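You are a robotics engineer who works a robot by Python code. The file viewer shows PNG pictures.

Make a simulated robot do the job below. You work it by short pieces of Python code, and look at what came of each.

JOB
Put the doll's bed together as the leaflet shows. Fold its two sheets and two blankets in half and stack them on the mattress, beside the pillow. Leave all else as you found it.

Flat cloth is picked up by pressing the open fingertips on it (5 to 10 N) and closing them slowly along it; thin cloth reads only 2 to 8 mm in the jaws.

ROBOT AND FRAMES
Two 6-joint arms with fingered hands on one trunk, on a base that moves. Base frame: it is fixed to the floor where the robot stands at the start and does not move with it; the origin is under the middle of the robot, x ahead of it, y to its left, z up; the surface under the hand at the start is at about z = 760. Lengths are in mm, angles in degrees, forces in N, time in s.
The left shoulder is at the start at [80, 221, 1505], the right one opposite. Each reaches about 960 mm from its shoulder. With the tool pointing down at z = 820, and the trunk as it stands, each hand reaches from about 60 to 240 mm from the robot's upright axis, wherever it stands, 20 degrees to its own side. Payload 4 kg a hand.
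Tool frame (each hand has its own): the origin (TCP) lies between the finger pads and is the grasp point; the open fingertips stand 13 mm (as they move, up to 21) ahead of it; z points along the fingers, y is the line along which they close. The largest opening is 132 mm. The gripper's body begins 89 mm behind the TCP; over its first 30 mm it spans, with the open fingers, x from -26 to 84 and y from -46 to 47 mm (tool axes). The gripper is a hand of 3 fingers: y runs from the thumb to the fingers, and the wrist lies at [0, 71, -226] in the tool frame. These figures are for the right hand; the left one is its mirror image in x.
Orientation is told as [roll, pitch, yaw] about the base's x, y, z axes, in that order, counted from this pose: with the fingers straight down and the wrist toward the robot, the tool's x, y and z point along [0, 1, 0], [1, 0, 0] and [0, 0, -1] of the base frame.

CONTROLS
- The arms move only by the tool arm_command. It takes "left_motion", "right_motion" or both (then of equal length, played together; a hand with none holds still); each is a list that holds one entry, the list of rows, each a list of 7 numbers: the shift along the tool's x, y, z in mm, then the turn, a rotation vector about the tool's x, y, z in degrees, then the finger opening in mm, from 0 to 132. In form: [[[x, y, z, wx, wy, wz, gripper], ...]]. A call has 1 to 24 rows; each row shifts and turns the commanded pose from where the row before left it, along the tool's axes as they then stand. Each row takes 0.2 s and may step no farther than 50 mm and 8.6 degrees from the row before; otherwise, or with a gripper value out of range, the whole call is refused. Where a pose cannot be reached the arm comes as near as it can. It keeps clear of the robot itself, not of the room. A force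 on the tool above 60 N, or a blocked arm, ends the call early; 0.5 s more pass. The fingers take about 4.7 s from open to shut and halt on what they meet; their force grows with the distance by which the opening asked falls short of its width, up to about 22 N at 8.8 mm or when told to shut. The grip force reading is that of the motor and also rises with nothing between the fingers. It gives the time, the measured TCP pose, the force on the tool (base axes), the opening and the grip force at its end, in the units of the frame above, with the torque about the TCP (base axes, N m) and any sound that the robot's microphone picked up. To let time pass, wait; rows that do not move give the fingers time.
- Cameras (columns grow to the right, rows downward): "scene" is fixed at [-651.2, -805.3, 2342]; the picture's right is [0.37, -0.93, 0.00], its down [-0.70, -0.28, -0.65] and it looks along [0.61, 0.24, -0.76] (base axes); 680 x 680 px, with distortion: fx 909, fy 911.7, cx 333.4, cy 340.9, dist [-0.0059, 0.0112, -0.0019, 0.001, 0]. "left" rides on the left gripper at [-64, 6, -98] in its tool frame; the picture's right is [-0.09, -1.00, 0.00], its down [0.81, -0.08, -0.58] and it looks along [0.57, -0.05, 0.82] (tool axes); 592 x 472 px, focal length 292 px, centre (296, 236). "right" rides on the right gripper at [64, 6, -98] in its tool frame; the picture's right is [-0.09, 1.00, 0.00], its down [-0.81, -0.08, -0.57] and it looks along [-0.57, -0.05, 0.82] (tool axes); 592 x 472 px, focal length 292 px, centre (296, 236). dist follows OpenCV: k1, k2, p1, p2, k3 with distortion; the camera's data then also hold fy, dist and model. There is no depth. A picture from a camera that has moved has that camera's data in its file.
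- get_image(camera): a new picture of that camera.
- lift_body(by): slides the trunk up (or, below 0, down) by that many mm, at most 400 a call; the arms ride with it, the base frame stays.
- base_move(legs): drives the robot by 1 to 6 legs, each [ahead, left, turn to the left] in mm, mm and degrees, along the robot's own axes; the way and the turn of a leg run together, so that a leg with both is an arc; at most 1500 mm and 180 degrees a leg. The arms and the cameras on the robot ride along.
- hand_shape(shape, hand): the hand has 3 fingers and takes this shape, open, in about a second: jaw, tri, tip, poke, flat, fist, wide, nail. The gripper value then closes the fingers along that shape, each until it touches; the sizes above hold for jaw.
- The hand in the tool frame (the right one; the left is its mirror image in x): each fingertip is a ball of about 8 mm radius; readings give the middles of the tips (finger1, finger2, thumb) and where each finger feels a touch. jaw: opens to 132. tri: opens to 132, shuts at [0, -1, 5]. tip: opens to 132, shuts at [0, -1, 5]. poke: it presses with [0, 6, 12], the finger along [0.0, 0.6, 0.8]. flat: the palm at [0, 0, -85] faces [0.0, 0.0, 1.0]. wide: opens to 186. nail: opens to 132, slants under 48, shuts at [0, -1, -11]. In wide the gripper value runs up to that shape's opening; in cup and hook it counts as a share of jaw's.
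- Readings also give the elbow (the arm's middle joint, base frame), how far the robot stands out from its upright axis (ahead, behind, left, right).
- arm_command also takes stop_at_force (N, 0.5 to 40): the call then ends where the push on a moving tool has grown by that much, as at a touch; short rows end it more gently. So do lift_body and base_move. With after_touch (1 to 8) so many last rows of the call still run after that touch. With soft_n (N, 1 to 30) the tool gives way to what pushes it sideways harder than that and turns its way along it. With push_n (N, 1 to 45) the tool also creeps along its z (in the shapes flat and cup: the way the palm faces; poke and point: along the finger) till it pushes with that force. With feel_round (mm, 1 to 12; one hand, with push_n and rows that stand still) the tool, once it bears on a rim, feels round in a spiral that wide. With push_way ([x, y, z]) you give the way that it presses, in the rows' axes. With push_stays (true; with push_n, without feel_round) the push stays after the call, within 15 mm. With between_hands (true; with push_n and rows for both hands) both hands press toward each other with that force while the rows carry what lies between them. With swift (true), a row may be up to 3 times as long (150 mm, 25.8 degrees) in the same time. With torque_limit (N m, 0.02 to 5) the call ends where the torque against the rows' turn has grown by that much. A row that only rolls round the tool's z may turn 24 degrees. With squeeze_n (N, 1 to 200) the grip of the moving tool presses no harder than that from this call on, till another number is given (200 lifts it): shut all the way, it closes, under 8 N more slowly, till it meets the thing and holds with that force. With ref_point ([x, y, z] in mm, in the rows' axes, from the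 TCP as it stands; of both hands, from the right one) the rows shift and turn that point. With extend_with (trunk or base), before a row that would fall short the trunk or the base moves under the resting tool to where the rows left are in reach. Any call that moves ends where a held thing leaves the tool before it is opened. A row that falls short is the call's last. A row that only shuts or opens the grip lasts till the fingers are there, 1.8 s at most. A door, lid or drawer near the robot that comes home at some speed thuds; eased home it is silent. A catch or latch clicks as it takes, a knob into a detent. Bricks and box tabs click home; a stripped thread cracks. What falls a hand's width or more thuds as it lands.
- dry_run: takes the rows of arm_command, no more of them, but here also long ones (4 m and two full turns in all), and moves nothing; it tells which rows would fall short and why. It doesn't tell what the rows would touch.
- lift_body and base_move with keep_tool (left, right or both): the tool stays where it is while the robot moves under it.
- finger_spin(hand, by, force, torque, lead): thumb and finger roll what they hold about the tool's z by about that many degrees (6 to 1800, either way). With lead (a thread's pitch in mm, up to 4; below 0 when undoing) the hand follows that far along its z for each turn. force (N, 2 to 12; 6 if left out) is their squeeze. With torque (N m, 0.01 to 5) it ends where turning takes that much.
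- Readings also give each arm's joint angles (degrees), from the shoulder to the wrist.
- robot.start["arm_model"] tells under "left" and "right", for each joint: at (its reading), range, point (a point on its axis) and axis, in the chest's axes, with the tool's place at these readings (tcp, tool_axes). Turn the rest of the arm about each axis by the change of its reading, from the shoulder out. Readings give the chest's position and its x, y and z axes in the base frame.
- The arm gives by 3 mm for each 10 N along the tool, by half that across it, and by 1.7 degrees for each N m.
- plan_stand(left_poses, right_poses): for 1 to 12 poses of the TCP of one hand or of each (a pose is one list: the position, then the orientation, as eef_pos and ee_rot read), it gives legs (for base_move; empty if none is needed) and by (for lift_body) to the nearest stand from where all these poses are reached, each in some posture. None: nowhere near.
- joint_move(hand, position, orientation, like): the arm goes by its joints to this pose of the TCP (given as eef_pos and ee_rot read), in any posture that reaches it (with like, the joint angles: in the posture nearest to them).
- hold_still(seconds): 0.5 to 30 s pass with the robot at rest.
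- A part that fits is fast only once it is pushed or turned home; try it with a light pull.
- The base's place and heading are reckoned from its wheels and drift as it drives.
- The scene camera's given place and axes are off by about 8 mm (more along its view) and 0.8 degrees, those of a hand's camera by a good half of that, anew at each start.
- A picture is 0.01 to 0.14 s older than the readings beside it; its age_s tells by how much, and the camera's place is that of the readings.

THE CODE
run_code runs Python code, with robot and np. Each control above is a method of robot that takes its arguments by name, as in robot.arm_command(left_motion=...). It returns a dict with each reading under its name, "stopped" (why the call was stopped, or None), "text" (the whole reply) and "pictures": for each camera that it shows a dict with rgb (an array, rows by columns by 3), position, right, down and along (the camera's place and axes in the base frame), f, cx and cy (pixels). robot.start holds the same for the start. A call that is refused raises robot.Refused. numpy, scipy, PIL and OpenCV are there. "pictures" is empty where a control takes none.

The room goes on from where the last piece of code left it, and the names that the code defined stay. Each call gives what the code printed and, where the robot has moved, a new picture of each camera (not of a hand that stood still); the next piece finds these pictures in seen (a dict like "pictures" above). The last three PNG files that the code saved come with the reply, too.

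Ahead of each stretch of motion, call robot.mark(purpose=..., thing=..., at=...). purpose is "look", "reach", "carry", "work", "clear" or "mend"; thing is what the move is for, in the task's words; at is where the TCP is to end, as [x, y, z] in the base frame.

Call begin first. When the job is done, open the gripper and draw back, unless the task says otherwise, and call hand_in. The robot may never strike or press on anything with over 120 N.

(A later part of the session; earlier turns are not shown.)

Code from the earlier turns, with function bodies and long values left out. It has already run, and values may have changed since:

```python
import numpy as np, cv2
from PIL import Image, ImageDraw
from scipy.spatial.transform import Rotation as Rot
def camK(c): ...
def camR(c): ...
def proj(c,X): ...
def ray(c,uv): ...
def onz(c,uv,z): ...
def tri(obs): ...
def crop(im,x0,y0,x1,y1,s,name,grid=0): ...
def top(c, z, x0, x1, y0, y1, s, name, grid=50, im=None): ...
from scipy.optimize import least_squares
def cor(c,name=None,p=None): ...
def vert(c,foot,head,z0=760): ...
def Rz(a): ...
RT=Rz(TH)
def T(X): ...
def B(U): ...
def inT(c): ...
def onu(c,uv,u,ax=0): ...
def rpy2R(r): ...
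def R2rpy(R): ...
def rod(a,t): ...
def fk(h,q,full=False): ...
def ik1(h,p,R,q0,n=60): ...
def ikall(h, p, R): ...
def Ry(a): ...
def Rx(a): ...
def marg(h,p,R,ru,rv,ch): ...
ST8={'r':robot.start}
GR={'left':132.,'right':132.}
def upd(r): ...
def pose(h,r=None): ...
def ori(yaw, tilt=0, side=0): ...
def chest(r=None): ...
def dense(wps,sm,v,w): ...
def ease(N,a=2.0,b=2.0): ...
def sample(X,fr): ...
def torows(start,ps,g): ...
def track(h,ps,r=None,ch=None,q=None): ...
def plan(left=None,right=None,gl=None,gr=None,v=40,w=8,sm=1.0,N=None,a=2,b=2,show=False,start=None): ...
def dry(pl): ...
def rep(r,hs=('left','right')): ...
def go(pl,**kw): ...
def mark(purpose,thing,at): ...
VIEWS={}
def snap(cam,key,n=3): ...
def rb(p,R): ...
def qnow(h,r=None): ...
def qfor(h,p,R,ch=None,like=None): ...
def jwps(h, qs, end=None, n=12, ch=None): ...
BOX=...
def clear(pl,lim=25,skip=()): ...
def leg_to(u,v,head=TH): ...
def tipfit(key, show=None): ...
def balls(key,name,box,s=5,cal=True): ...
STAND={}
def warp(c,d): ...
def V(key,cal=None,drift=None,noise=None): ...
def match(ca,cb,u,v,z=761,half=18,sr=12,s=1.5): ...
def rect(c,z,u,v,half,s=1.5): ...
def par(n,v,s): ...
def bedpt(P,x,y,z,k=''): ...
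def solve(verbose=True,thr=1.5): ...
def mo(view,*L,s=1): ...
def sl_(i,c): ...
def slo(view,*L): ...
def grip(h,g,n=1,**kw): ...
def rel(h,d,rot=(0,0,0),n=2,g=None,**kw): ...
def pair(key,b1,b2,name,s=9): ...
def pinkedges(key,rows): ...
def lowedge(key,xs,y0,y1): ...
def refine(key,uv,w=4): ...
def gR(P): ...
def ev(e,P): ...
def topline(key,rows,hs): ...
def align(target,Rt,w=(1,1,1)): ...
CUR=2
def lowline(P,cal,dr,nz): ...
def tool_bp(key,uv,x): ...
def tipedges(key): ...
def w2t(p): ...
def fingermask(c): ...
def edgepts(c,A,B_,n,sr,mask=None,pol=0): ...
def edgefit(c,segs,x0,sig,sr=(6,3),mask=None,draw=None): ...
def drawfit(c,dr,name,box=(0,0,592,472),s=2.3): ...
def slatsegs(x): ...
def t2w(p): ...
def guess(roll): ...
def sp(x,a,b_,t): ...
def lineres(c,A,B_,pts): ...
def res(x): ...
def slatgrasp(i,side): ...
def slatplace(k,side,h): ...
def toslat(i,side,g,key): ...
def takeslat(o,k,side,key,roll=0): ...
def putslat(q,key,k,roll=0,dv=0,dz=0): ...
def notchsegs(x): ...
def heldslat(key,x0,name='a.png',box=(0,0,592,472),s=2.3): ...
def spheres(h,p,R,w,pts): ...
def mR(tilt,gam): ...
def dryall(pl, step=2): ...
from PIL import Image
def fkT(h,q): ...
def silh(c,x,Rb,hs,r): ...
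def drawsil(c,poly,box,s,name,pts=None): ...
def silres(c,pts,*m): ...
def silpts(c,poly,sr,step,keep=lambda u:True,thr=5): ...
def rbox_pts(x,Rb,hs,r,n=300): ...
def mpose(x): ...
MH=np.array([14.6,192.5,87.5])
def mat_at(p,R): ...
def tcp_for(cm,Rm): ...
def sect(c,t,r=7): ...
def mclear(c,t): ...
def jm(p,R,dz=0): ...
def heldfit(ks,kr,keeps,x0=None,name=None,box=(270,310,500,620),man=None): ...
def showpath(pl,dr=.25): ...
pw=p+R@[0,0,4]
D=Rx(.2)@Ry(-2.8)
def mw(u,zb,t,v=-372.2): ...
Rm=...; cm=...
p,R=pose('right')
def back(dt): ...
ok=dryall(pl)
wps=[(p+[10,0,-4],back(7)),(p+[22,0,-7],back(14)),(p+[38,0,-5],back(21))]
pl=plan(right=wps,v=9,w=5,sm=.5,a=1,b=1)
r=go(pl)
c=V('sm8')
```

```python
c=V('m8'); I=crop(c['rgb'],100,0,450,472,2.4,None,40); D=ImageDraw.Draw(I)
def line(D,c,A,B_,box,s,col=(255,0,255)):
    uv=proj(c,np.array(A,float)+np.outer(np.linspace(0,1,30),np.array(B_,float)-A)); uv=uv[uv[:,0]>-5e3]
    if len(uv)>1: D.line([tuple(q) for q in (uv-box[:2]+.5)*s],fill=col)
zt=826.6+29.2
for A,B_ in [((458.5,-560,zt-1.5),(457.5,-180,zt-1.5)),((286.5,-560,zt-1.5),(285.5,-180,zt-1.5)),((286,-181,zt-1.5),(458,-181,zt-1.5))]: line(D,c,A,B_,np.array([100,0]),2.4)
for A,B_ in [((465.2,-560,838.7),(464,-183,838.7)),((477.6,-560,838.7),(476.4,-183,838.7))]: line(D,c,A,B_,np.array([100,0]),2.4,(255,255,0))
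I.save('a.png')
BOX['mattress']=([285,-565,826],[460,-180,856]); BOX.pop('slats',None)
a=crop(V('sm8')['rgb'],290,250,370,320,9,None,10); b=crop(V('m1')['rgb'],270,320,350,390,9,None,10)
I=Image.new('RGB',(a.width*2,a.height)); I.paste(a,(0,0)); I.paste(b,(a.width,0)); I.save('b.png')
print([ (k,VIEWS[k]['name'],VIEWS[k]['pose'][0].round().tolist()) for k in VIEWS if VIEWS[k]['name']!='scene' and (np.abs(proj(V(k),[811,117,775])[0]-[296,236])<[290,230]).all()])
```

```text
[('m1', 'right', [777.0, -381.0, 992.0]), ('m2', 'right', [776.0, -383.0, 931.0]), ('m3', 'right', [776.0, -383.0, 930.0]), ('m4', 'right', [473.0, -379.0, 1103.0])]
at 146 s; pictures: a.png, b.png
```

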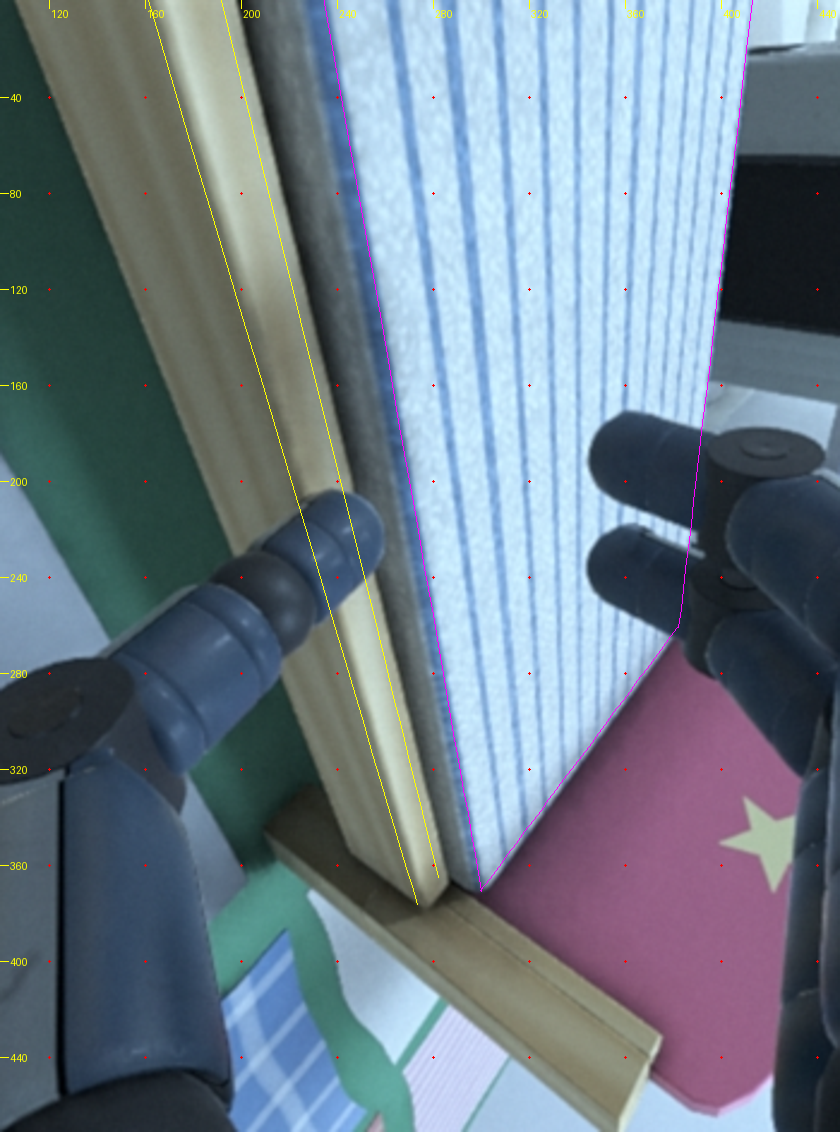

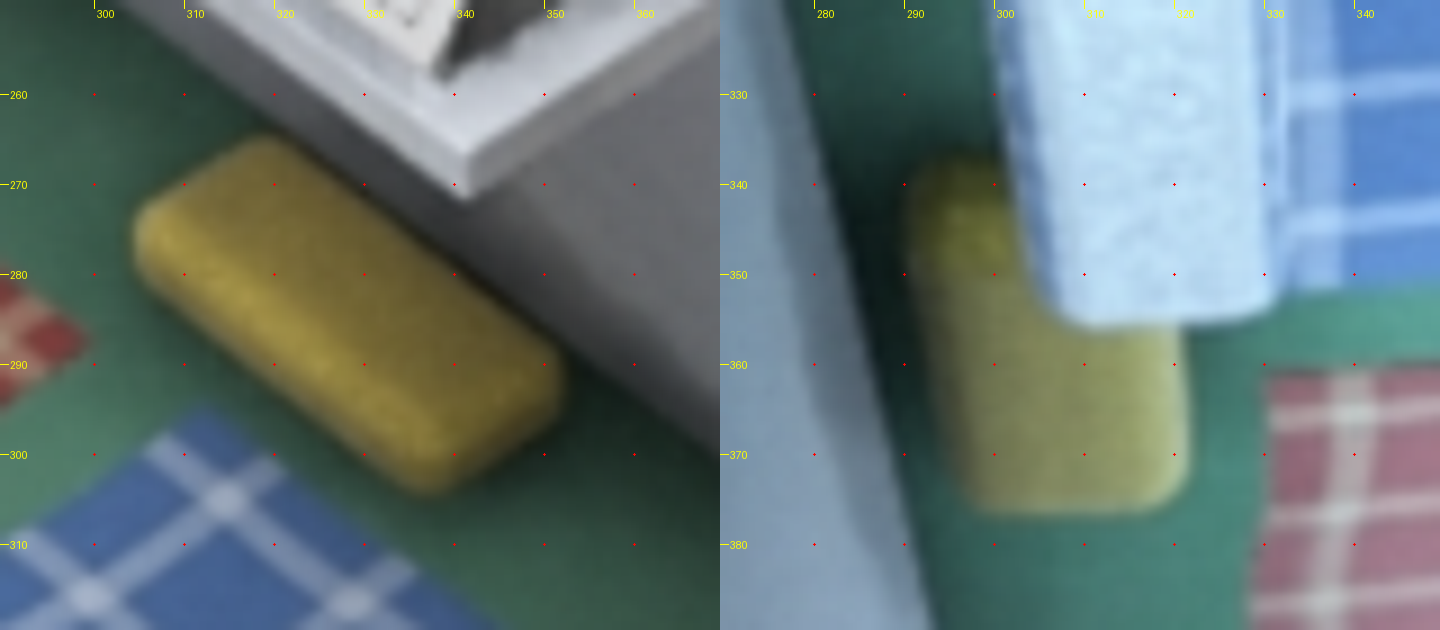

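```python
def ppose(x): return np.array([x[0],x[1],759.8+x[5]]),Rz(x[2]),[x[3],x[4],x[5]],[x[6],x[6],min(x[6],x[5])]
cs=V('sm8'); ch_=V('m1')
x=np.array([809,118,0,27,60,12,8.]); x0=x.copy()
for sr in (4,3,2):
    a=silpts(cs,silh(cs,*ppose(x))[0],min(sr,2.5),2,thr=3); b=silpts(ch_,silh(ch_,*ppose(x))[0],sr,2,keep=lambda u:u[0]<297 or u[1]>359,thr=3)
    f=lambda y:np.r_[silres(cs,a,*ppose(y))/.4,silres(ch_,b,*ppose(y))/.6,(y-x0)/[8,8,4,5,5,4,4]]
    so=least_squares(f,x,loss='soft_l1'); x=so.x; print(x.round(1),so.cost)
XP=x.copy()
I1=drawsil(cs,silh(cs,*ppose(x))[0],(290,250,370,320),9,None,a); I2=drawsil(ch_,silh(ch_,*ppose(x))[0],(270,320,350,390),9,None,b)
I=Image.new('RGB',(I1.width*2,I1.height)); I.paste(I1,(0,0)); I.paste(I2,(I1.width,0)); I.save('b.png')
crop(V('sm8')['rgb'],190,20,430,290,5,'a.png',10)
```

```text
[806.4 113.9   0.7  27.7  62.   15.5  13.4] 59.33158002192598
[806.2 113.8   0.6  28.1  62.4  15.7  14.5] 44.3494849587119
[806.3 113.9   0.3  28.5  62.8  15.7  15.2] 26.305411041377084
at 146 s; pictures: b.png, a.png
```

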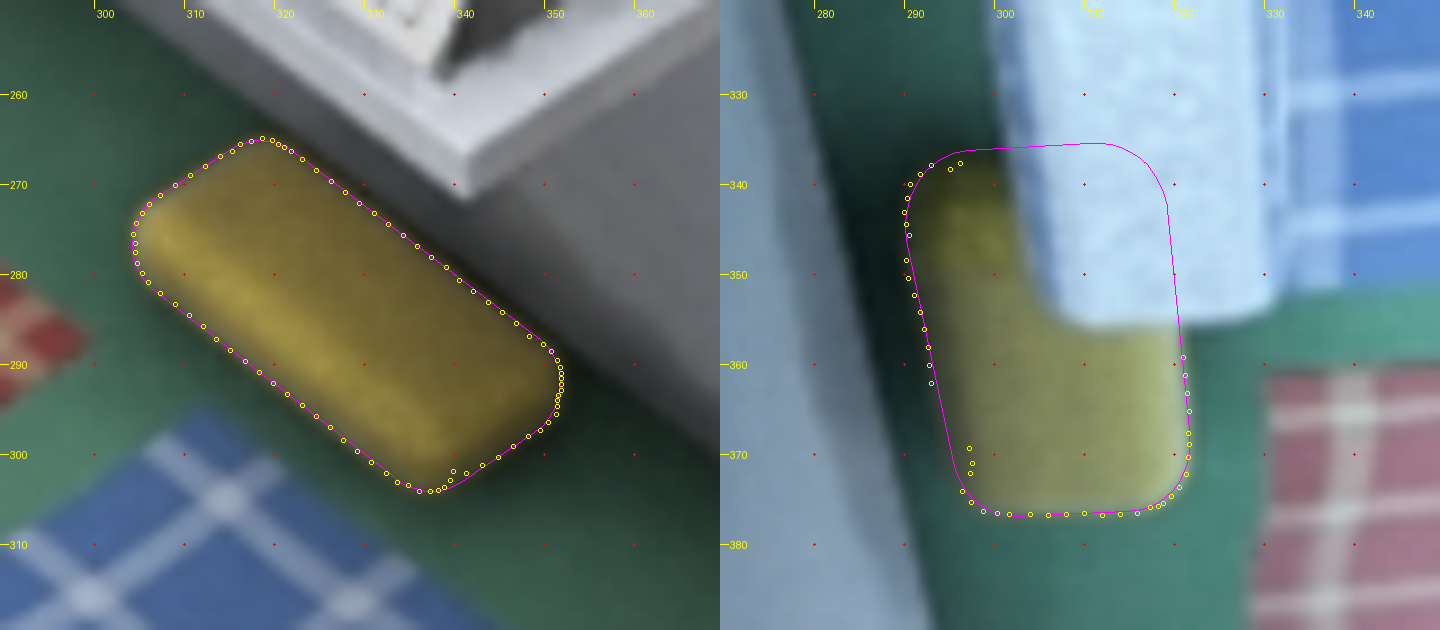

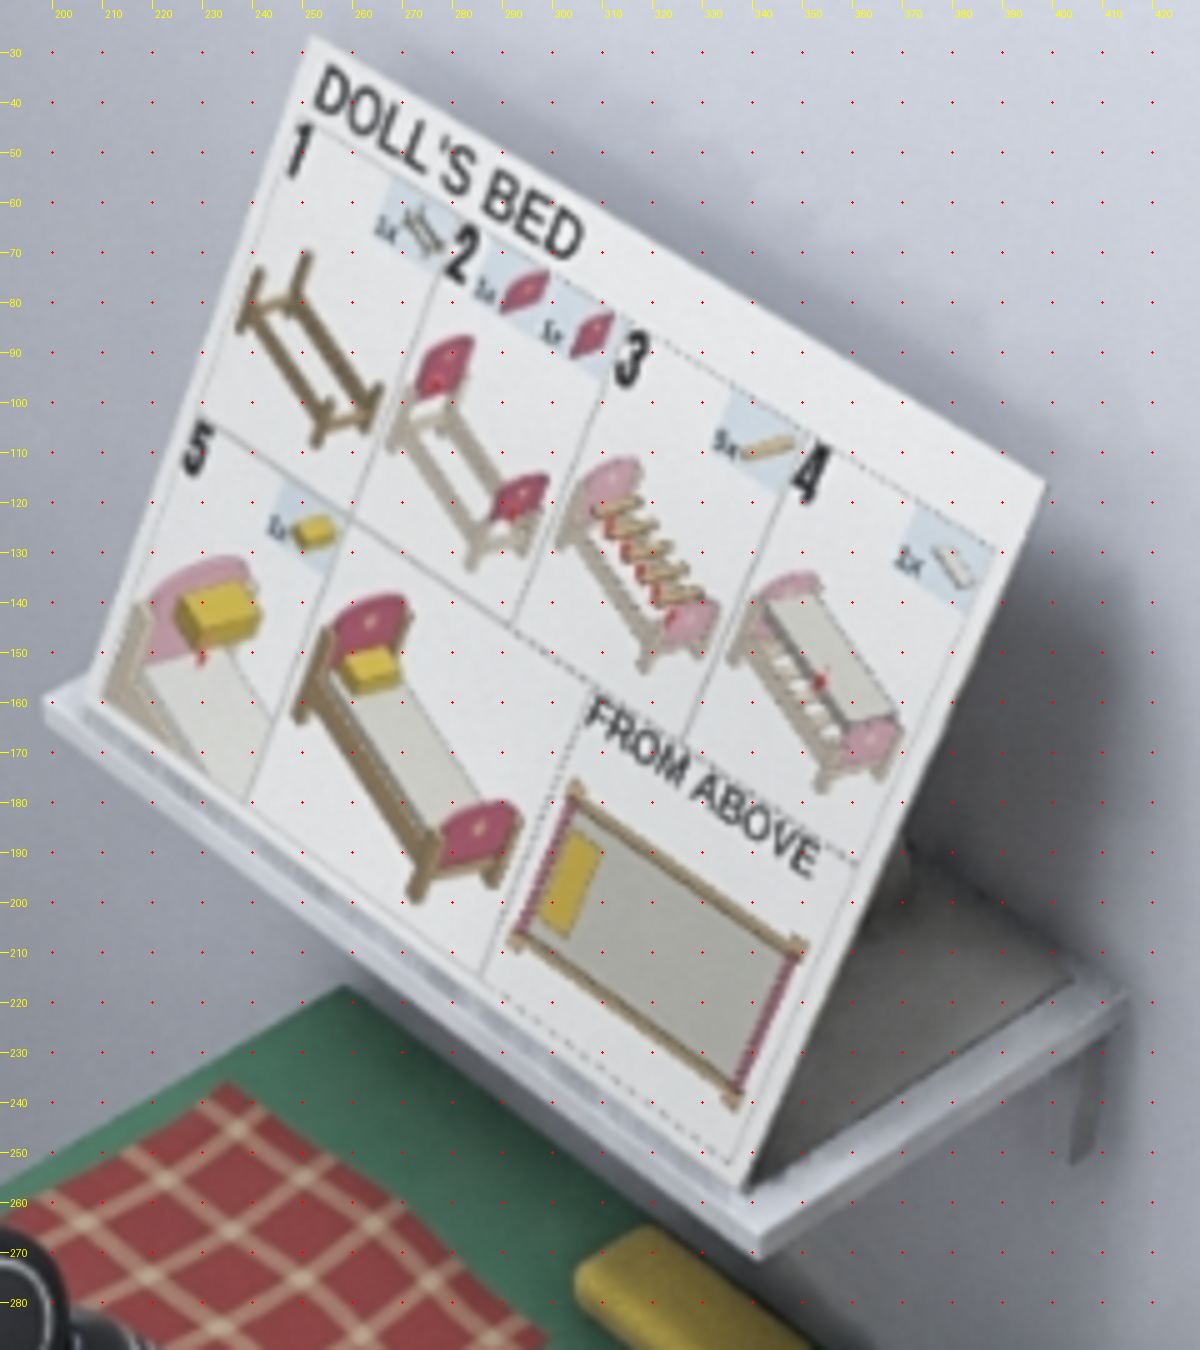

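```python
im=np.mean([VIEWS[k]['rgb'] for k in ('sm1','sm4','sm5','sm6','sm7','sm8')],0)
src=np.float32([(304.5,177.3),(349.3,208.9),(336.3,239.9),(293.0,207.5)])
s=2.2; W2=lambda u,v:((-140-v+20)*s,(520-u)*s)
dst=np.float32([W2(478,-169.3),W2(478,-575),W2(267,-575),W2(267,-169.3)])
o=cv2.warpPerspective(im.astype(np.float32),cv2.getPerspectiveTransform(src,dst),(int(500*s),int(300*s)),flags=cv2.INTER_CUBIC)
I=Image.fromarray(o.clip(0,255).astype(np.uint8)); D=ImageDraw.Draw(I)
D.rectangle([W2(372.5+63,-214+28.5),W2(372.5-63,-214-28.5)],outline=(255,0,0)); D.rectangle([W2(372.5+87.5,-180),W2(372.5-87.5,-565)],outline=(0,0,255)); I.save('a.png')
def jmh(h,p,R,ru,rv,ch):
    o=ikall(h,np.array(p,float)-[ru+4,rv-2,ch],R); o=[x for x in o if x[1][4]<0] or o
    return (round(o[0][0]),o[0][1].round().tolist()) if o else None
for ch in (1300,1340,1380,1420,1460):
    print(ch,'pick',jmh('left',(803,114,782),ori(-90,40),1.5,-273,ch),'pre',jmh('left',(740,114,850),ori(-90,40),1.5,-273,ch),'place',jmh('left',(372,-217,878),ori(0,0,40),1.5,-273,ch),'above',jmh('left',(400,-240,960),ori(0,0,40),1.5,-273,ch))
```

```text
1300 pick (49, [10.0, 35.0, 51.0, -45.0, -51.0, -66.0]) pre (50, [11.0, 23.0, 82.0, -37.0, -65.0, -82.0]) place (-52, [-40.0, 17.0, 96.0, 11.0, -167.0, 65.0]) above (-61, [-40.0, 26.0, 96.0, 34.0, -176.0, 88.0])
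1340 pick (38, [10.0, 38.0, 40.0, -51.0, -45.0, -57.0]) pre (56, [11.0, 22.0, 76.0, -39.0, -59.0, -78.0]) place (-46, [-40.0, 15.0, 91.0, 7.0, -161.0, 61.0]) above (-55, [-40.0, 24.0, 92.0, 15.0, -170.0, 68.0])
1380 pick None pre (61, [11.0, 23.0, 69.0, -42.0, -54.0, -72.0]) place (-39, [-40.0, 14.0, 86.0, 6.0, -154.0, 59.0]) above (-49, [-40.0, 22.0, 88.0, 9.0, -164.0, 63.0])
1420 pick None pre (59, [11.0, 24.0, 61.0, -46.0, -49.0, -66.0]) place (-33, [-40.0, 14.0, 79.0, 5.0, -148.0, 58.0]) above (-43, [-40.0, 21.0, 83.0, 7.0, -158.0, 60.0])
1460 pick None pre (48, [11.0, 26.0, 50.0, -52.0, -44.0, -57.0]) place (-26, [-40.0, 15.0, 71.0, 4.0, -141.0, 57.0]) above (-37, [-40.0, 20.0, 78.0, 5.0, -152.0, 59.0])
at 146 s; pictures: a.png
```

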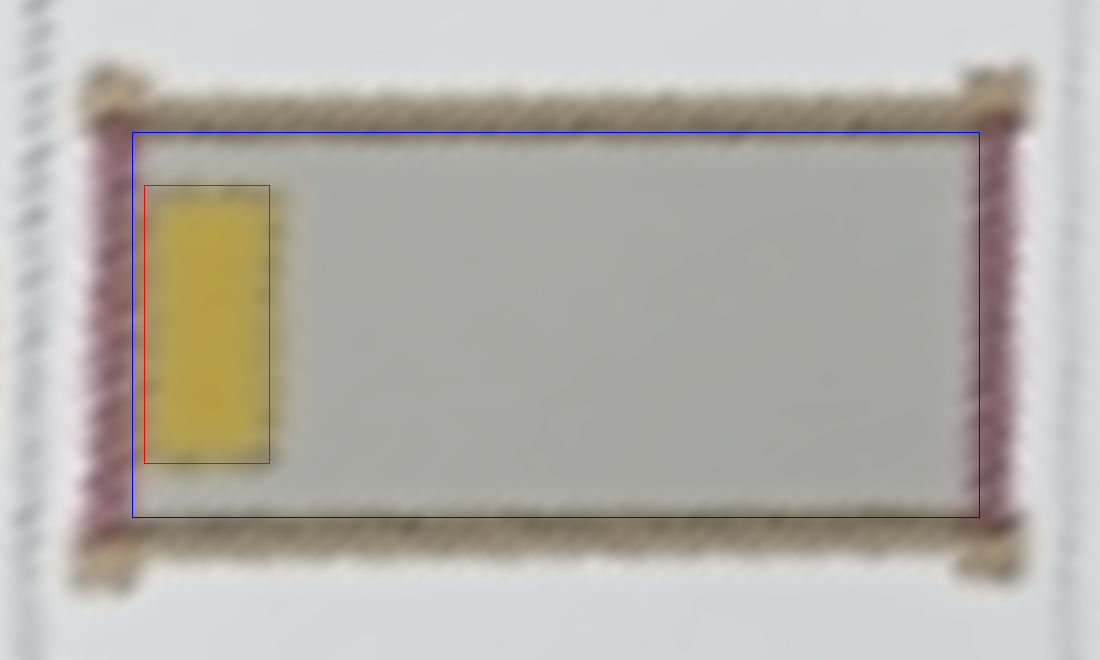

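```python
def best(h,p,R,rus,rvs,chs):
    L=[]
    for ru in rus:
        for rv in rvs:
            for ch in chs:
                o=ikall(h,np.array(p,float)-[ru+4,rv-2,ch],R)
                if o and o[0][0]>0: L.append((round(o[0][0]),ru,rv,ch,o[0][1].round().astype(int).tolist()))
    return L
for h in ('left','right'):
    for y in (90,-90):
        print('==',h,y)
        for rv in (-350,-273,-200,-100,0,100):
            a=best(h,(803,114,782),ori(y,38),(0,60),(rv,),range(1200,1590,30)); b=best(h,(372,-217,878),Rz(90)@ori(y,38),(0,60),(rv,),range(1200,1590,30))
            print(rv,'pick',[(x[1],x[3]) for x in a if x[0]>5][::3],max(a) if a else None,'\n     place',[(x[1],x[3]) for x in b if x[0]>3][::3],max(b) if b else None)
```

```text
== left 90
-350 pick [(0, 1200), (60, 1230), (60, 1320)] (33, 60, -350, 1290, [31, 41, 43, 53, -82, 38]) 
     place [(0, 1230), (0, 1320), (0, 1410), (0, 1500), (60, 1260), (60, 1350), (60, 1440), (60, 1530)] (39, 0, -350, 1560, [-45, -7, 81, -55, -74, -133])
-273 pick [(0, 1200), (0, 1290), (60, 1260), (60, 1350)] (41, 60, -273, 1350, [25, 35, 43, 54, -74, 37]) 
     place [(0, 1260), (0, 1350), (0, 1440), (0, 1530), (60, 1350), (60, 1440), (60, 1530)] (35, 0, -273, 1560, [-54, 3, 71, -54, -80, -127])
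-200 pick [(0, 1200), (0, 1290), (60, 1230), (60, 1320), (60, 1410)] (44, 60, -200, 1350, [18, 29, 54, 53, -71, 45]) 
     place [(0, 1290), (0, 1380), (0, 1470), (0, 1560), (60, 1410), (60, 1500)] (32, 0, -200, 1560, [-59, 13, 57, -53, -83, -122])
-100 pick [(0, 1200), (0, 1290), (60, 1200), (60, 1290), (60, 1380)] (51, 60, -100, 1380, [7, 26, 53, 53, -60, 49]) 
     place [(0, 1290), (0, 1380), (0, 1470), (60, 1380), (60, 1470), (60, 1560)] (31, 0, -100, 1530, [-65, 31, 35, -52, -84, -115])
0 pick [(0, 1200), (0, 1290), (60, 1200), (60, 1290), (60, 1380)] (59, 60, 0, 1350, [-4, 24, 62, 47, -56, 63]) 
     place [(0, 1260), (0, 1350), (60, 1350), (60, 1440)] (21, 0, 0, 1410, [-69, 45, 32, -50, -94, -121])
100 pick [(0, 1200), (0, 1290), (60, 1200), (60, 1290), (60, 1380)] (61, 60, 100, 1320, [-14, 26, 63, 40, -52, 75]) 
     place [(60, 1230)] (7, 60, 100, 1230, [-77, 63, 26, -50, -108, -126])
== left -90
-350 pick [(0, 1200), (0, 1290), (60, 1230), (60, 1320), (60, 1410)] (63, 60, -350, 1290, [18, 28, 66, -36, -52, -83]) 
     place [] None
-273 pick [(0, 1200), (0, 1290), (60, 1200), (60, 1290), (60, 1380)] (60, 60, -273, 1320, [11, 24, 66, -42, -55, -73]) 
     place [] None
-200 pick [(0, 1200), (0, 1290), (60, 1200), (60, 1290), (60, 1380)] (58, 60, -200, 1350, [3, 24, 62, -48, -57, -62]) 
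     place [] None
-100 pick [(0, 1200), (0, 1290), (60, 1200), (60, 1290), (60, 1380)] (51, 60, -100, 1380, [-8, 26, 53, -53, -61, -48]) 
     place [] (1, 60, -100, 1500, [-57, 40, 24, 18, -114, 71])
0 pick [(0, 1200), (0, 1290), (60, 1230), (60, 1320), (60, 1410)] (44, 60, 0, 1350, [-19, 30, 53, -53, -71, -44]) 
     place [] None
100 pick [(0, 1200), (60, 1200), (60, 1290)] (37, 60, 100, 1320, [-28, 38, 44, -54, -78, -38]) 
     place [] None
== right 90
-350 pick [] None 
     place [(0, 1200), (0, 1290), (0, 1380), (0, 1470), (0, 1560), (60, 1260), (60, 1350), (60, 1440), (60, 1530)] (59, 0, -350, 1560, [-44, -7, 82, -17, -23, -109])
-273 pick [] None 
     place [(0, 1200), (0, 1290), (0, 1380), (0, 1470), (0, 1560), (60, 1350), (60, 1440), (60, 1530)] (45, 60, -273, 1560, [-41, -21, 93, -11, -20, -116])
-200 pick [] None 
     place [(0, 1260), (0, 1350), (0, 1440), (0, 1530), (60, 1350), (60, 1440), (60, 1530)] (21, 60, -200, 1410, [-23, -33, 126, 16, -42, -150])
-100 pick [] None 
     place [(0, 1260), (0, 1350), (0, 1440), (0, 1530), (60, 1350), (60, 1440), (60, 1530)] (38, 60, -100, 1560, [12, -28, 97, -123, 45, -31])
0 pick [(60, 1200)] (25, 60, 0, 1200, [-38, 53, 36, 127, 90, 143]) 
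     place [(0, 1230), (0, 1320), (0, 1410), (0, 1500), (60, 1290), (60, 1380), (60, 1470), (60, 1560)] (40, 60, 0, 1560, [40, -22, 94, -124, 68, -46])
100 pick [(0, 1200), (60, 1230), (60, 1320)] (33, 60, 100, 1320, [-30, 42, 35, -54, -78, -33]) 
     place [(0, 1230), (0, 1320), (0, 1410), (0, 1500), (60, 1290), (60, 1380), (60, 1470), (60, 1560)] (40, 0, 100, 1560, [47, -6, 80, 55, -75, 132])
== right -90
-350 pick [] None 
     place [(0, 1440), (0, 1530), (60, 1440), (60, 1530)] (21, 60, -350, 1560, [-36, 2, 71, 50, -94, 16])
-273 pick [] None 
     place [(0, 1530), (60, 1530)] (13, 60, -273, 1560, [-25, -4, 78, 46, -102, 9])
-200 pick [] None 
     place [(0, 1560)] (5, 60, -200, 1560, [-12, -7, 82, 40, -110, 0])
-100 pick [(60, 1200), (60, 1290)] (48, 60, -100, 1200, [-35, 46, 50, 21, -46, 103]) 
     place [] None
0 pick [(0, 1200), (60, 1200), (60, 1290)] (62, 60, 0, 1230, [-27, 34, 65, 27, -53, 95]) 
     place [] None
100 pick [(0, 1200), (0, 1290), (60, 1230), (60, 1320), (60, 1410)] (62, 60, 100, 1290, [-18, 27, 67, 36, -53, 82]) 
     place [] None
at 146 s; pictures: none, as the robot has not moved
```

```python
cs=V('sm8')
crop(cs['rgb'],330,200,430,280,10,'a.png',10)
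for uv in [(415,218.5),(414,223),(407,252.5)]:
    print(uv,[onu(cs,uv,u)[0].round() for u in (850,856,862)])
for z in (1035,1045,1055,1065): print(z,onz(cs,[(341.5,271.5),(198.5,163.5)],z).round())
for k in ('m1','m2'):
    c=V(k); print(k,onu(c,(262,454),850)[0].round(),onu(c,(248,454),856)[0].round())
print('cloth poses')
for ru in (-55,):
  for ch in (1340,1380,1420,1460):
    print('ru',ru,'ch',ch)
    for n,p,R in [('near',(363,-90,772),ori(180)),('far',(640,-90,772),ori(180)),('farup',(600,-90,900),ori(180)),('carry',(545,-90,1000),ori(180)),('hi',(450,-90,1010),ori(180)),('lay',(310,-90,872),ori(180,25)),('lay0',(310,-90,872),ori(180,0)),('lay45',(310,-90,872),ori(180,45))]:
        print('   ',n,jmh('right',p,R,ru,0,ch))
```

```text
(415, 218.5) [array([ 850.,  -98., 1097.]), array([ 856.,  -93., 1091.]), array([ 862.,  -88., 1084.])]
(414, 223) [array([ 850.,  -97., 1084.]), array([ 856.,  -92., 1077.]), array([ 862.,  -87., 1071.])]
(407, 252.5) [array([850., -86., 993.]), array([856., -81., 986.]), array([862., -76., 979.])]
1035 [[ 676.  -63. 1035.]
 [ 675.  411. 1035.]]
1045 [[ 669.  -70. 1045.]
 [ 668.  401. 1045.]]
1055 [[ 662.  -78. 1055.]
 [ 660.  390. 1055.]]
1065 [[ 655.  -85. 1065.]
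 [ 653.  379. 1065.]]
m1 [850. -55. 983.] [856. -98. 995.]
m2 [850. -36. 917.] [856. -84. 929.]
cloth poses
ru -55 ch 1340
    near (21, [-26.0, -13.0, 114.0, -18.0, -66.0, -151.0])
    far (10, [-14.0, 29.0, 61.0, -11.0, -52.0, -162.0])
    farup (6, [-15.0, 25.0, 89.0, -10.0, -76.0, -166.0])
    carry (4, [-16.0, 25.0, 108.0, -10.0, -95.0, -168.0])
    hi (5, [-21.0, 15.0, 126.0, -13.0, -103.0, -167.0])
    lay (12, [-47.0, -31.0, 135.0, -49.0, -60.0, -126.0])
    lay0 (13, [-32.0, -16.0, 134.0, -20.0, -83.0, -152.0])
    lay45 (20, [-60.0, -36.0, 127.0, -84.0, -61.0, -94.0])
ru -55 ch 1380
    near (23, [-26.0, -13.0, 108.0, -19.0, -59.0, -149.0])
    far (12, [-14.0, 31.0, 52.0, -13.0, -44.0, -160.0])
    farup (7, [-15.0, 23.0, 85.0, -10.0, -70.0, -165.0])
    carry (5, [-16.0, 22.0, 106.0, -10.0, -89.0, -167.0])
    hi (6, [-21.0, 11.0, 124.0, -13.0, -97.0, -166.0])
    lay (18, [-47.0, -31.0, 129.0, -53.0, -56.0, -119.0])
    lay0 (18, [-32.0, -18.0, 129.0, -20.0, -76.0, -149.0])
    lay45 (27, [-60.0, -35.0, 120.0, -87.0, -60.0, -87.0])
ru -55 ch 1420
    near (26, [-26.0, -12.0, 101.0, -21.0, -53.0, -146.0])
    far (15, [-14.0, 34.0, 39.0, -15.0, -35.0, -157.0])
    farup (8, [-15.0, 22.0, 80.0, -10.0, -64.0, -164.0])
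    carry (6, [-16.0, 19.0, 103.0, -11.0, -83.0, -166.0])
    hi (8, [-21.0, 7.0, 121.0, -13.0, -90.0, -164.0])
    lay (25, [-47.0, -31.0, 122.0, -57.0, -52.0, -113.0])
    lay0 (24, [-32.0, -20.0, 123.0, -21.0, -69.0, -147.0])
    lay45 (32, [-60.0, -34.0, 112.0, -91.0, -60.0, -80.0])
ru -55 ch 1460
    near (29, [-26.0, -11.0, 93.0, -23.0, -47.0, -143.0])
    far None
    farup (9, [-15.0, 22.0, 74.0, -11.0, -57.0, -163.0])
    carry (7, [-16.0, 16.0, 99.0, -11.0, -77.0, -165.0])
    hi (10, [-21.0, 4.0, 117.0, -13.0, -83.0, -162.0])
    lay (32, [-47.0, -30.0, 115.0, -61.0, -49.0, -106.0])
    lay0 (28, [-32.0, -20.0, 117.0, -22.0, -63.0, -144.0])
    lay45 (35, [-60.0, -31.0, 104.0, -94.0, -60.0, -73.0])
at 146 s; pictures: a.png
```

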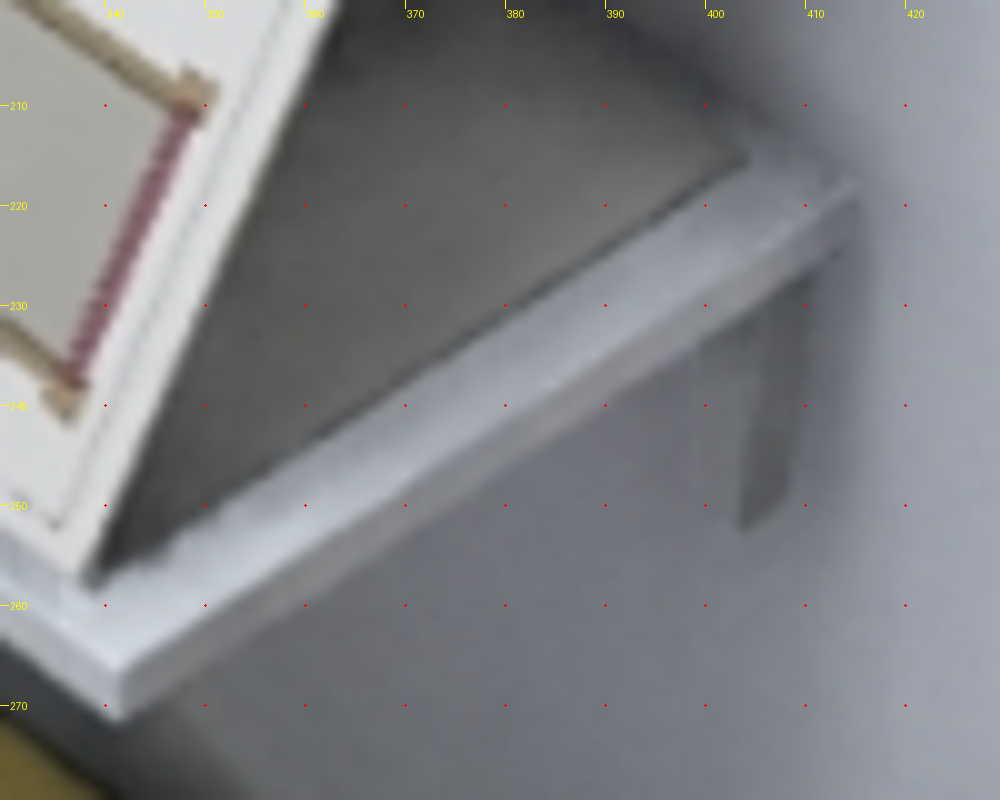

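```python
BOX['shelf']=([645,-94,1068],[880,390,1095]); BOX['rack']=([750,-520,760],[812,-235,810]); BOX['racks2']=([510,-566,760],[710,-470,812])
import copy
def fake(r,pl=None,dz=0,dxy=(0,0),w=None):
    r=dict(r); d=B([dxy[0],dxy[1],dz])
    if pl:
        for h in pl:
            p,R=pl[h]['ps'][-1]; q=pl[h]['tr'][-1][0]; r[h+'_eef_pos']=B(p).tolist(); r[h+'_ee_rot']=R2rpy(RT@R).tolist(); r[h+'_joint angles']=[q[0],q[1],0,*q[2:]]; r[h+'_width']=pl[h]['rows'][-1][6]
    for k in ('left_eef_pos','right_eef_pos','chest position'): r[k]=(np.array(r[k])+d).tolist()
    for h in (w or {}): r[h+'_width']=w[h]
    return r
def still(n=1):
    return {h:dict(ps=[pose(h)],tr=track(h,[pose(h)]),rows=[[0]*6+[ST8['r'][h+'_width']]]) for h in ('left','right')}
REAL=ST8['r']; GR0=dict(GR)
TI=36; DZ=-186; RP=ori(90.3,TI)
try:
    ST8['r']=fake(REAL,w={'left':186})
    pr,Rr=pose('right')
    qpark=np.array([12,22,112,0,-100,-165.]); park=fkT('right',qpark); print('park',park[0].round(),park[1][:,2].round(2))
    qa=qfor('right',pr+[10,-5,50],Ry(-12)@Rr,like=qnow('right'))
    W1=dict(left=[(np.array([480,50,1010.]),ori(122,18)),(np.array([640,113,880.-DZ]),ori(90.3,TI+8))],right=jwps('right',[qnow('right'),qa,qpark],n=4))
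    W1['left'][-1]=(np.array([590,113,870.-DZ]),ori(90.3,TI+8))
    p1=plan(**W1,gl=152,v=40,w=8,sm=1,show=False); clear(p1,70)
    ST8['r']=fake(ST8['r'],p1,dz=DZ); clear(still(),90); print([ (h,track(h,[pose(h)])[0][2][[2,4]].round().tolist()) for h in ('left','right')])
    p2=plan(left=[(np.array([765,113.5,832.]),RP),(np.array([804,113.5,782.]),RP)],gl=152,show=True); clear(p2,70)
finally: ST8['r']=REAL
```

```text
park [ 575. -577. 1106.] [-0.1  0.2 -1. ]
left N 12 step 25.8 7.8 ikerr 0.1 margins [ 73.  50.  19. 106.  15.  32.] dq 9.0 qend [  34.   10.  107.   58. -100.   60.]
right N 12 step 34.1 5.9 ikerr 0.1 margins [ 95.  86.  35. 160.  13.   7.] dq 9.0 qend [  12.   22.  112.   -0. -100. -165.]
left clearance {'shelf': (36, 'finger', 11), 'leaf1': (49, 'finger', 11)}
right clearance {'railF': (28, 'finger', 0), 'mattress': (27, 'finger', 0)}
arm to arm (284, 'finger', 'flange', 0)
left clearance {'shelf': (89, 'cam', 0)}
right clearance {'postFN': (-3, 'forearm', 0), 'postFF': (55, 'finger', 0), 'railN': (36, 'forearm', 0), 'mattress': (23, 'forearm', 0), 'fboard': (-21, 'forearm', 0)}
arm to arm (413, 'forearm', 'forearm', 0)
[('left', [[168.0, 2.0, 909.0], [433.0, 184.0, 1032.0]]), ('right', [[255.0, -533.0, 939.0], [522.0, -590.0, 1150.0]])]
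left N 9 step 34.6 1.5 ikerr 0.1 margins [ 73.  77.  34. 107.  15. 112.] dq 12.0 qend [ 22.  47.  36.  52. -75.  44.]
   [598. 113. 868.] [  34.   11.  106.   57. -100.   60.] 0 elbow [174.   5. 911.] wrist [ 443.  184. 1031.]
   [624. 113. 863.] [ 32.  14. 101.  56. -98.  60.] 0 elbow [194.  13. 918.] wrist [ 471.  184. 1029.]
   [658. 113. 855.] [ 29.  19.  94.  54. -96.  60.] 0 elbow [221.  22. 930.] wrist [ 510.  184. 1026.]
   [691. 113. 848.] [ 27.  24.  85.  53. -94.  60.] 0 elbow [250.  31. 945.] wrist [ 548.  184. 1022.]
   [724. 113. 839.] [ 26.  29.  76.  52. -91.  58.] 0 elbow [278.  38. 963.] wrist [ 585.  184. 1016.]
   [754. 113. 826.] [ 24.  34.  66.  51. -87.  56.] 0 elbow [305.  44. 984.] wrist [ 619.  184. 1006.]
   [781. 113. 806.] [ 23.  40.  53.  51. -82.  51.] 0 elbow [ 331.   50. 1008.] wrist [647. 184. 988.]
   [798. 113. 788.] [ 22.  45.  42.  52. -77.  46.] 0 elbow [ 352.   55. 1032.] wrist [665. 184. 970.]
   [804. 114. 782.] [ 22.  47.  36.  52. -75.  44.] 0 elbow [ 361.   58. 1043.] wrist [671. 184. 964.]
left clearance {'table': (3, 'finger', 8), 'wall': (32, 'finger', 8), 'shelf': (9, 'wrist', 5), 'leaf1': (24, 'wrist', 5)}
arm to arm (415, 'forearm', 'forearm', 0)
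at 146 s; pictures: none, as the robot has not moved
```

```python
print('towel rail',[onu(V('sm8'),uv,u)[0].round() for uv,u in [((652,330),856),((608,375),770),((608,438),790),((630,372),790)]])
BOX['towel']=([735,-1200,900],[860,-650,1200])
def fakekeep(r,dz,keep):
    r2=fake(r,dz=dz)
    for h in keep:
        r2[h+'_eef_pos']=r[h+'_eef_pos']; q=qnow(h,r)
        for s in np.linspace(0,1,8)[1:]:
            cp,cR=chest(r); q=track(h,[pose(h,r)],r=r,ch=(cp+[0,0,dz*s],cR),q=q)[0][0]
        r2[h+'_joint angles']=[q[0],q[1],0,*q[2:]]; print('keep',h,q.round())
    return r2
try:
    ST8['r']=fake(REAL,w={'left':186})
    pr,Rr=pose('right')
    W1=dict(left=[(np.array([520,60,920.]),ori(122,18)),(np.array([680,113.5,825.]),ori(90.3,TI+3))],right=[(pr+[30,-12,22],Ry(-14)@Rr),(np.array([615,-545,905.]),ori(162,0))])
    p1=plan(**W1,gl=152,v=38,w=8,sm=1,show=False); clear(p1,70)
    ST8['r']=fakekeep(fake(ST8['r'],p1),DZ,('left','right')); clear(still(),90); print([ (h,track(h,[pose(h)])[0][2][[2,4]].round().tolist()) for h in ('left','right')])
    p2=plan(left=[(np.array([765,113.5,798.]),RP),(np.array([804,113.5,782.]),RP)],gl=152,v=30); clear(p2,70)
    ST8['r']=fake(ST8['r'],p2,w={'left':118})
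    p3=plan(left=[(np.array([785,113.5,802.]),RP),(np.array([700,113.5,825.]),RP),(np.array([560,100,850.]),RP)],gl=118); clear(p3,70)
    ST8['r']=fake(ST8['r'],p3,dz=148); clear(still(),90)
    RQ=Rz(90)@RP; qa=qnow('left'); qb=qfor('left',(372,-262,945),RQ); print(qa.round(),qb.round())
    p4=plan(left=jwps('left',[qa,qb],n=20)+[(np.array([372,-219,878.]),RQ)],gl=118,show=True); clear(p4,70)
finally: ST8['r']=REAL
```

```text
towel rail [array([ 856., -638., 1195.]), array([ 770., -627., 1135.]), array([ 790., -662.,  965.]), array([ 790., -653., 1150.])]
left N 12 step 37.1 7.8 ikerr 0.2 margins [ 79.  50.  20. 108.  32.  32.] dq 13.0 qend [ 28.  26.  47.  56. -73.  30.]
right N 12 step 26.2 5.6 ikerr 0.1 margins [ 95.  79.  59. 153.  17.   5.] dq 6.0 qend [   3.   13.   88.  -11.  -62. -164.]
left clearance {'table': (46, 'finger', 11), 'shelf': (60, 'cam', 7)}
right clearance {'railF': (24, 'finger', 0), 'mattress': (26, 'finger', 0)}
arm to arm (285, 'finger', 'flange', 0)
keep left [ 28.  22.  85.  53. -93.  57.]
keep right [   3.   22.  107.   -9.  -91. -169.]
left clearance {'table': (46, 'finger', 0), 'shelf': (69, 'wrist', 0), 'leaf1': (84, 'wrist', 0)}
right clearance {'postFN': (13, 'forearm', 0), 'postFF': (82, 'finger', 0), 'railN': (37, 'forearm', 0), 'mattress': (23, 'forearm', 0), 'fboard': (1, 'forearm', 0), 'racks2': (81, 'finger', 0)}
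arm to arm (404, 'forearm', 'forearm', 0)
[('left', [[238.0, 26.0, 938.0], [538.0, 184.0, 1000.0]]), ('right', [[261.0, -507.0, 941.0], [548.0, -523.0, 1131.0]])]
left N 7 step 26.3 0.9 ikerr 0.1 margins [ 80.  77.  34. 112.  23. 115.] dq 11.0 qend [ 22.  47.  36.  52. -75.  44.]
left clearance {'table': (3, 'finger', 6), 'wall': (32, 'finger', 6), 'shelf': (32, 'wrist', 3), 'leaf1': (46, 'wrist', 3)}
arm to arm (405, 'forearm', 'forearm', 0)
left N 9 step 36.9 0.0 ikerr 0.2 margins [ 74.  74.  37. 109.  10. 107.] dq 13.0 qend [  33.    8.  110.   55. -105.   65.]
left clearance {'table': (8, 'finger', 0), 'wall': (40, 'finger', 0), 'shelf': (24, 'wrist', 2), 'leaf1': (40, 'wrist', 2)}
arm to arm (383, 'forearm', 'forearm', 8)
left clearance {'shelf': (77, 'cam', 0), 'leaf1': (83, 'cam', 0)}
right clearance {}
arm to arm (383, 'forearm', 'forearm', 0)
[  33.    8.  110.   55. -105.   65.] [ -57.    5.  105.  -54. -104. -152.]
left N 40 step 26.2 7.9 ikerr 0.1 margins [ 51.  64.  37. 110.  10.  23.] dq 7.0 qend [ -54.   -2.  101.  -52.  -95. -146.]
   [563.  97. 998.] [  33.    8.  110.   54. -105.   63.] 0 elbow [ 160.   -6. 1054.] wrist [ 430.  166. 1180.]
   [571.  86. 996.] [  31.    8.  110.   51. -105.   59.] 0 elbow [ 161.   -9. 1054.] wrist [ 437.  154. 1179.]
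   [582.  72. 995.] [  28.    8.  110.   48. -105.   52.] 0 elbow [ 162.  -14. 1054.] wrist [ 446.  136. 1177.]
   [591.  56. 993.] [  25.    8.  109.   45. -105.   46.] 0 elbow [ 163.  -18. 1054.] wrist [ 455.  119. 1176.]
   [600.  40. 992.] [  23.    8.  109.   42. -105.   39.] 0 elbow [ 164.  -22. 1054.] wrist [ 462.  102. 1174.]
   [607.  22. 991.] [  20.    7.  109.   39. -105.   33.] 0 elbow [ 165.  -26. 1054.] wrist [ 469.   84. 1172.]
   [613.   3. 990.] [  17.    7.  109.   35. -105.   27.] 0 elbow [ 166.  -29. 1053.] wrist [ 475.   66. 1171.]
   [617. -17. 988.] [  15.    7.  109.   32. -105.   20.] 0 elbow [ 166.  -33. 1053.] wrist [ 479.   49. 1169.]
   [620. -37. 987.] [  12.    7.  109.   29. -105.   14.] 0 elbow [ 166.  -37. 1053.] wrist [ 484.   31. 1168.]
   [621. -58. 985.] [  10.    7.  108.   26. -105.    8.] 0 elbow [ 166.  -41. 1053.] wrist [ 487.   13. 1166.]
   [620. -78. 982.] [   7.    7.  108.   23. -105.    2.] 0 elbow [ 166.  -45. 1053.] wrist [ 489.   -5. 1165.]
   [618. -99. 979.] [   5.    7.  108.   20. -105.   -4.] 0 elbow [ 166.  -48. 1053.] wrist [ 491.  -22. 1163.]
   [ 614. -120.  976.] [   2.    7.  108.   17. -105.  -10.] 0 elbow [ 166.  -52. 1052.] wrist [ 492.  -40. 1162.]
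   [ 609. -140.  972.] [  -0.    7.  108.   14. -105.  -16.] 0 elbow [ 165.  -55. 1052.] wrist [ 492.  -58. 1160.]
   [ 602. -159.  968.] [  -3.    7.  108.   11. -105.  -22.] 0 elbow [ 164.  -59. 1052.] wrist [ 491.  -75. 1159.]
   [ 594. -178.  963.] [  -5.    7.  108.    8. -105.  -28.] 0 elbow [ 164.  -62. 1052.] wrist [ 490.  -92. 1158.]
   [ 584. -195.  958.] [  -8.    6.  107.    5. -105.  -34.] 0 elbow [ 163.  -66. 1052.] wrist [ 488. -110. 1156.]
   [ 573. -211.  953.] [ -10.    6.  107.    2. -105.  -40.] 0 elbow [ 162.  -69. 1052.] wrist [ 485. -127. 1155.]
   [ 562. -226.  947.] [ -13.    6.  107.   -1. -105.  -46.] 0 elbow [ 161.  -72. 1052.] wrist [ 481. -144. 1153.]
   [ 549. -239.  941.] [ -15.    6.  107.   -4. -105.  -51.] 0 elbow [ 159.  -75. 1052.] wrist [ 477. -161. 1152.]
   [ 536. -251.  935.] [ -17.    6.  107.   -6. -105.  -57.] 0 elbow [ 158.  -78. 1052.] wrist [ 472. -177. 1151.]
   [ 523. -261.  930.] [ -20.    6.  107.   -9. -105.  -63.] 0 elbow [ 156.  -81. 1051.] wrist [ 466. -193. 1149.]
   [ 509. -269.  925.] [ -22.    6.  107.  -12. -104.  -69.] 0 elbow [ 155.  -84. 1051.] wrist [ 460. -210. 1148.]
   [ 496. -275.  920.] [ -25.    6.  107.  -15. -104.  -75.] 0 elbow [ 153.  -87. 1051.] wrist [ 453. -225. 1147.]
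   [ 482. -280.  915.] [ -27.    6.  106.  -18. -104.  -81.] 0 elbow [ 151.  -89. 1051.] wrist [ 445. -241. 1145.]
   [ 469. -284.  911.] [ -30.    6.  106.  -21. -104.  -87.] 0 elbow [ 149.  -92. 1051.] wrist [ 437. -256. 1144.]
   [ 456. -285.  908.] [ -32.    6.  106.  -24. -104.  -92.] 0 elbow [ 147.  -95. 1051.] wrist [ 428. -271. 1143.]
   [ 444. -286.  906.] [ -35.    6.  106.  -27. -104.  -98.] 0 elbow [ 145.  -97. 1051.] wrist [ 418. -285. 1141.]
   [ 432. -285.  905.] [ -37.    5.  106.  -30. -104. -104.] 0 elbow [ 143.  -99. 1051.] wrist [ 408. -300. 1140.]
   [ 422. -283.  905.] [ -40.    5.  106.  -33. -104. -110.] 0 elbow [ 140. -101. 1051.] wrist [ 397. -313. 1138.]
   [ 412. -281.  906.] [ -42.    5.  105.  -36. -104. -116.] 0 elbow [ 138. -104. 1051.] wrist [ 385. -327. 1137.]
   [ 403. -278.  909.] [ -45.    5.  105.  -39. -104. -122.] 0 elbow [ 135. -105. 1050.] wrist [ 373. -339. 1135.]
   [ 396. -274.  913.] [ -47.    5.  105.  -42. -104. -128.] 0 elbow [ 133. -107. 1050.] wrist [ 360. -352. 1134.]
   [ 389. -271.  919.] [ -50.    5.  105.  -45. -104. -134.] 0 elbow [ 130. -109. 1050.] wrist [ 346. -363. 1132.]
   [ 383. -267.  926.] [ -52.    5.  105.  -48. -104. -140.] 0 elbow [ 127. -110. 1050.] wrist [ 332. -374. 1131.]
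   [ 378. -263.  931.] [ -54.    5.  105.  -51. -104. -145.] 0 elbow [ 123. -110. 1050.] wrist [ 319. -382. 1126.]
   [ 374. -254.  927.] [ -56.    3.  104.  -52. -102. -149.] 0 elbow [ 117. -104. 1048.] wrist [ 308. -382. 1114.]
   [ 373. -239.  908.] [ -55.    1.  103.  -52.  -99. -148.] 0 elbow [ 108.  -90. 1046.] wrist [ 303. -371. 1091.]
   [ 372. -224.  886.] [ -54.   -1.  102.  -52.  -96. -147.] 0 elbow [ 101.  -78. 1045.] wrist [ 302. -357. 1068.]
   [ 372. -219.  878.] [ -54.   -2.  101.  -52.  -95. -146.] 0 elbow [  98.  -75. 1044.] wrist [ 301. -352. 1060.]
left clearance {'shelf': (4, 'finger', 9), 'leaf1': (19, 'finger', 9), 'postHN': (25, 'finger', 39), 'postHF': (6, 'finger', 23), 'railN': (29, 'finger', 39), 'railF': (36, 'finger', 39), 'mattress': (3, 'finger', 39), 'hboard': (12, 'palm', 21)}
arm to arm (7, 'wrist', 'forearm', 35)
at 146 s; pictures: none, as the robot has not moved
```

```python
BOX['towel']=([780,-1200,900],[860,-650,1180]); BOX['towelbr']=([760,-655,1115],[860,-615,1205])
def minclear(h,qs,w,skip=()):
    cp,cR=chest(); best=(1e9,)
    for i,q in enumerate(qs):
        p,R,pts,_=fk(h,q,True); sp=spheres(h,cR@p+cp,cR@R,w,pts@cR.T+cp)
        C=np.array([x[0] for x in sp]); rr=np.array([x[1] for x in sp])
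        for n,(lo,hi) in BOX.items():
            if n in skip: continue
            d=np.linalg.norm(np.maximum(np.maximum(np.array(lo)-C,C-np.array(hi)),0),axis=1)-rr
            if d.min()<best[0]: best=(d.min(),n,sp[d.argmin()][2],i)
    return best
DZ=-182; UP=144
try:
    ST8['r']=fake(REAL,w={'left':186})
    W1=dict(left=[(np.array([520,60,920.]),ori(122,18)),(np.array([680,113.5,825.]),ori(90.3,TI+3))],right=[(pr+[32,-12,24],Ry(-14)@Rr),(np.array([675,-560,950.]),ori(158,0))])
    p1=plan(**W1,gl=152,v=38,w=8,sm=1,show=False); clear(p1,70)
    ST8['r']=fakekeep(fake(ST8['r'],p1),DZ,('left','right')); clear(still(),70)
    p2=plan(left=[(np.array([765,113.5,798.]),RP),(np.array([804,113.5,782.]),RP)],gl=152,v=30)
    ST8['r']=fake(ST8['r'],p2,w={'left':118})
    p3=plan(left=[(np.array([785,113.5,798.]),RP),(np.array([700,110,820.]),RP),(np.array([550,85,850.]),RP)],gl=118); clear(p3,40)
    ST8['r']=fakekeep(fake(ST8['r'],p3),UP,('right',)); clear(still(),70)
    RQ=Rz(90)@RP; qa=qnow('left'); qb=qfor('left',(372,-232,950),RQ); print(qa.round(),qb.round())
    t=np.linspace(0,1,25); L=[]
    for a2 in (0,-6,-12,-18):
        for a4 in (0,8,16,24):
            for b2 in (0,4,8):
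                qs=qa+np.outer(t,qb-qa); qs[:,1]+=a2*np.sin(np.pi*t)-b2*np.sin(2*np.pi*t); qs[:,2]+=a4*np.sin(np.pi*t)
                m=minclear('left',qs[:-2],118); L.append((round(m[0]),a2,a4,b2,m[1:]))
    print(sorted(L,key=lambda x:-x[0])[:14])
finally: ST8['r']=REAL
```

```text
left N 12 step 37.1 7.8 ikerr 0.2 margins [ 79.  50.  20. 108.  32.  32.] dq 13.0 qend [ 28.  26.  47.  56. -73.  30.]
right N 12 step 31.3 6.1 ikerr 0.1 margins [ 95.  88.  60. 151.  17.   5.] dq 6.0 qend [   4.   24.   80.  -13.  -66. -161.]
left clearance {'table': (46, 'finger', 11), 'shelf': (60, 'cam', 7)}
right clearance {'railF': (25, 'finger', 0), 'mattress': (27, 'finger', 0), 'towelbr': (62, 'flange', 11)}
arm to arm (285, 'finger', 'flange', 0)
keep left [ 28.  22.  84.  53. -92.  57.]
keep right [   4.   34.   96.  -11.  -91. -166.]
left clearance {'table': (46, 'finger', 0), 'shelf': (69, 'wrist', 0)}
right clearance {'postFN': (55, 'forearm', 0), 'mattress': (65, 'forearm', 0), 'fboard': (20, 'forearm', 0), 'towelbr': (62, 'flange', 0)}
arm to arm (418, 'forearm', 'forearm', 0)
left N 7 step 26.3 0.9 ikerr 0.1 margins [ 80.  77.  33. 112.  23. 115.] dq 11.0 qend [ 22.  47.  35.  52. -75.  43.]
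left N 9 step 38.2 0.0 ikerr 0.2 margins [ 75.  72.  35. 110.  10. 106.] dq 14.0 qend [  32.    6.  112.   54. -105.   66.]
left clearance {'table': (7, 'finger', 0), 'shelf': (29, 'wrist', 2)}
arm to arm (404, 'forearm', 'forearm', 8)
keep right [   4.   25.   85.  -12.  -71. -162.]
left clearance {}
right clearance {'towelbr': (62, 'flange', 0)}
arm to arm (383, 'forearm', 'forearm', 0)
[  32.    6.  112.   54. -105.   66.] [ -55.    1.  110.  -54. -103. -155.]
[(40, 0, 24, 8, ('shelf', 'finger', 5)), (39, -6, 24, 4, ('shelf', 'finger', 5)), (37, -6, 24, 8, ('hboard', 'finger', 9)), (35, 0, 16, 8, ('shelf', 'finger', 8)), (25, 0, 8, 8, ('postHF', 'finger', 10)), (23, 0, 24, 4, ('shelf', 'finger', 4)), (21, -6, 24, 0, ('shelf', 'finger', 4)), (19, -6, 16, 4, ('hboard', 'finger', 12)), (15, 0, 8, 4, ('shelf', 'finger', 8)), (14, -6, 16, 8, ('postHF', 'finger', 10)), (13, 0, 16, 4, ('shelf', 'finger', 6)), (11, 0, 24, 0, ('leaf1', 'finger', 5)), (10, 0, 0, 4, ('postHF', 'finger', 12)), (9, 0, 0, 8, ('postHF', 'finger', 11))]
at 146 s; pictures: none, as the robot has not moved
```

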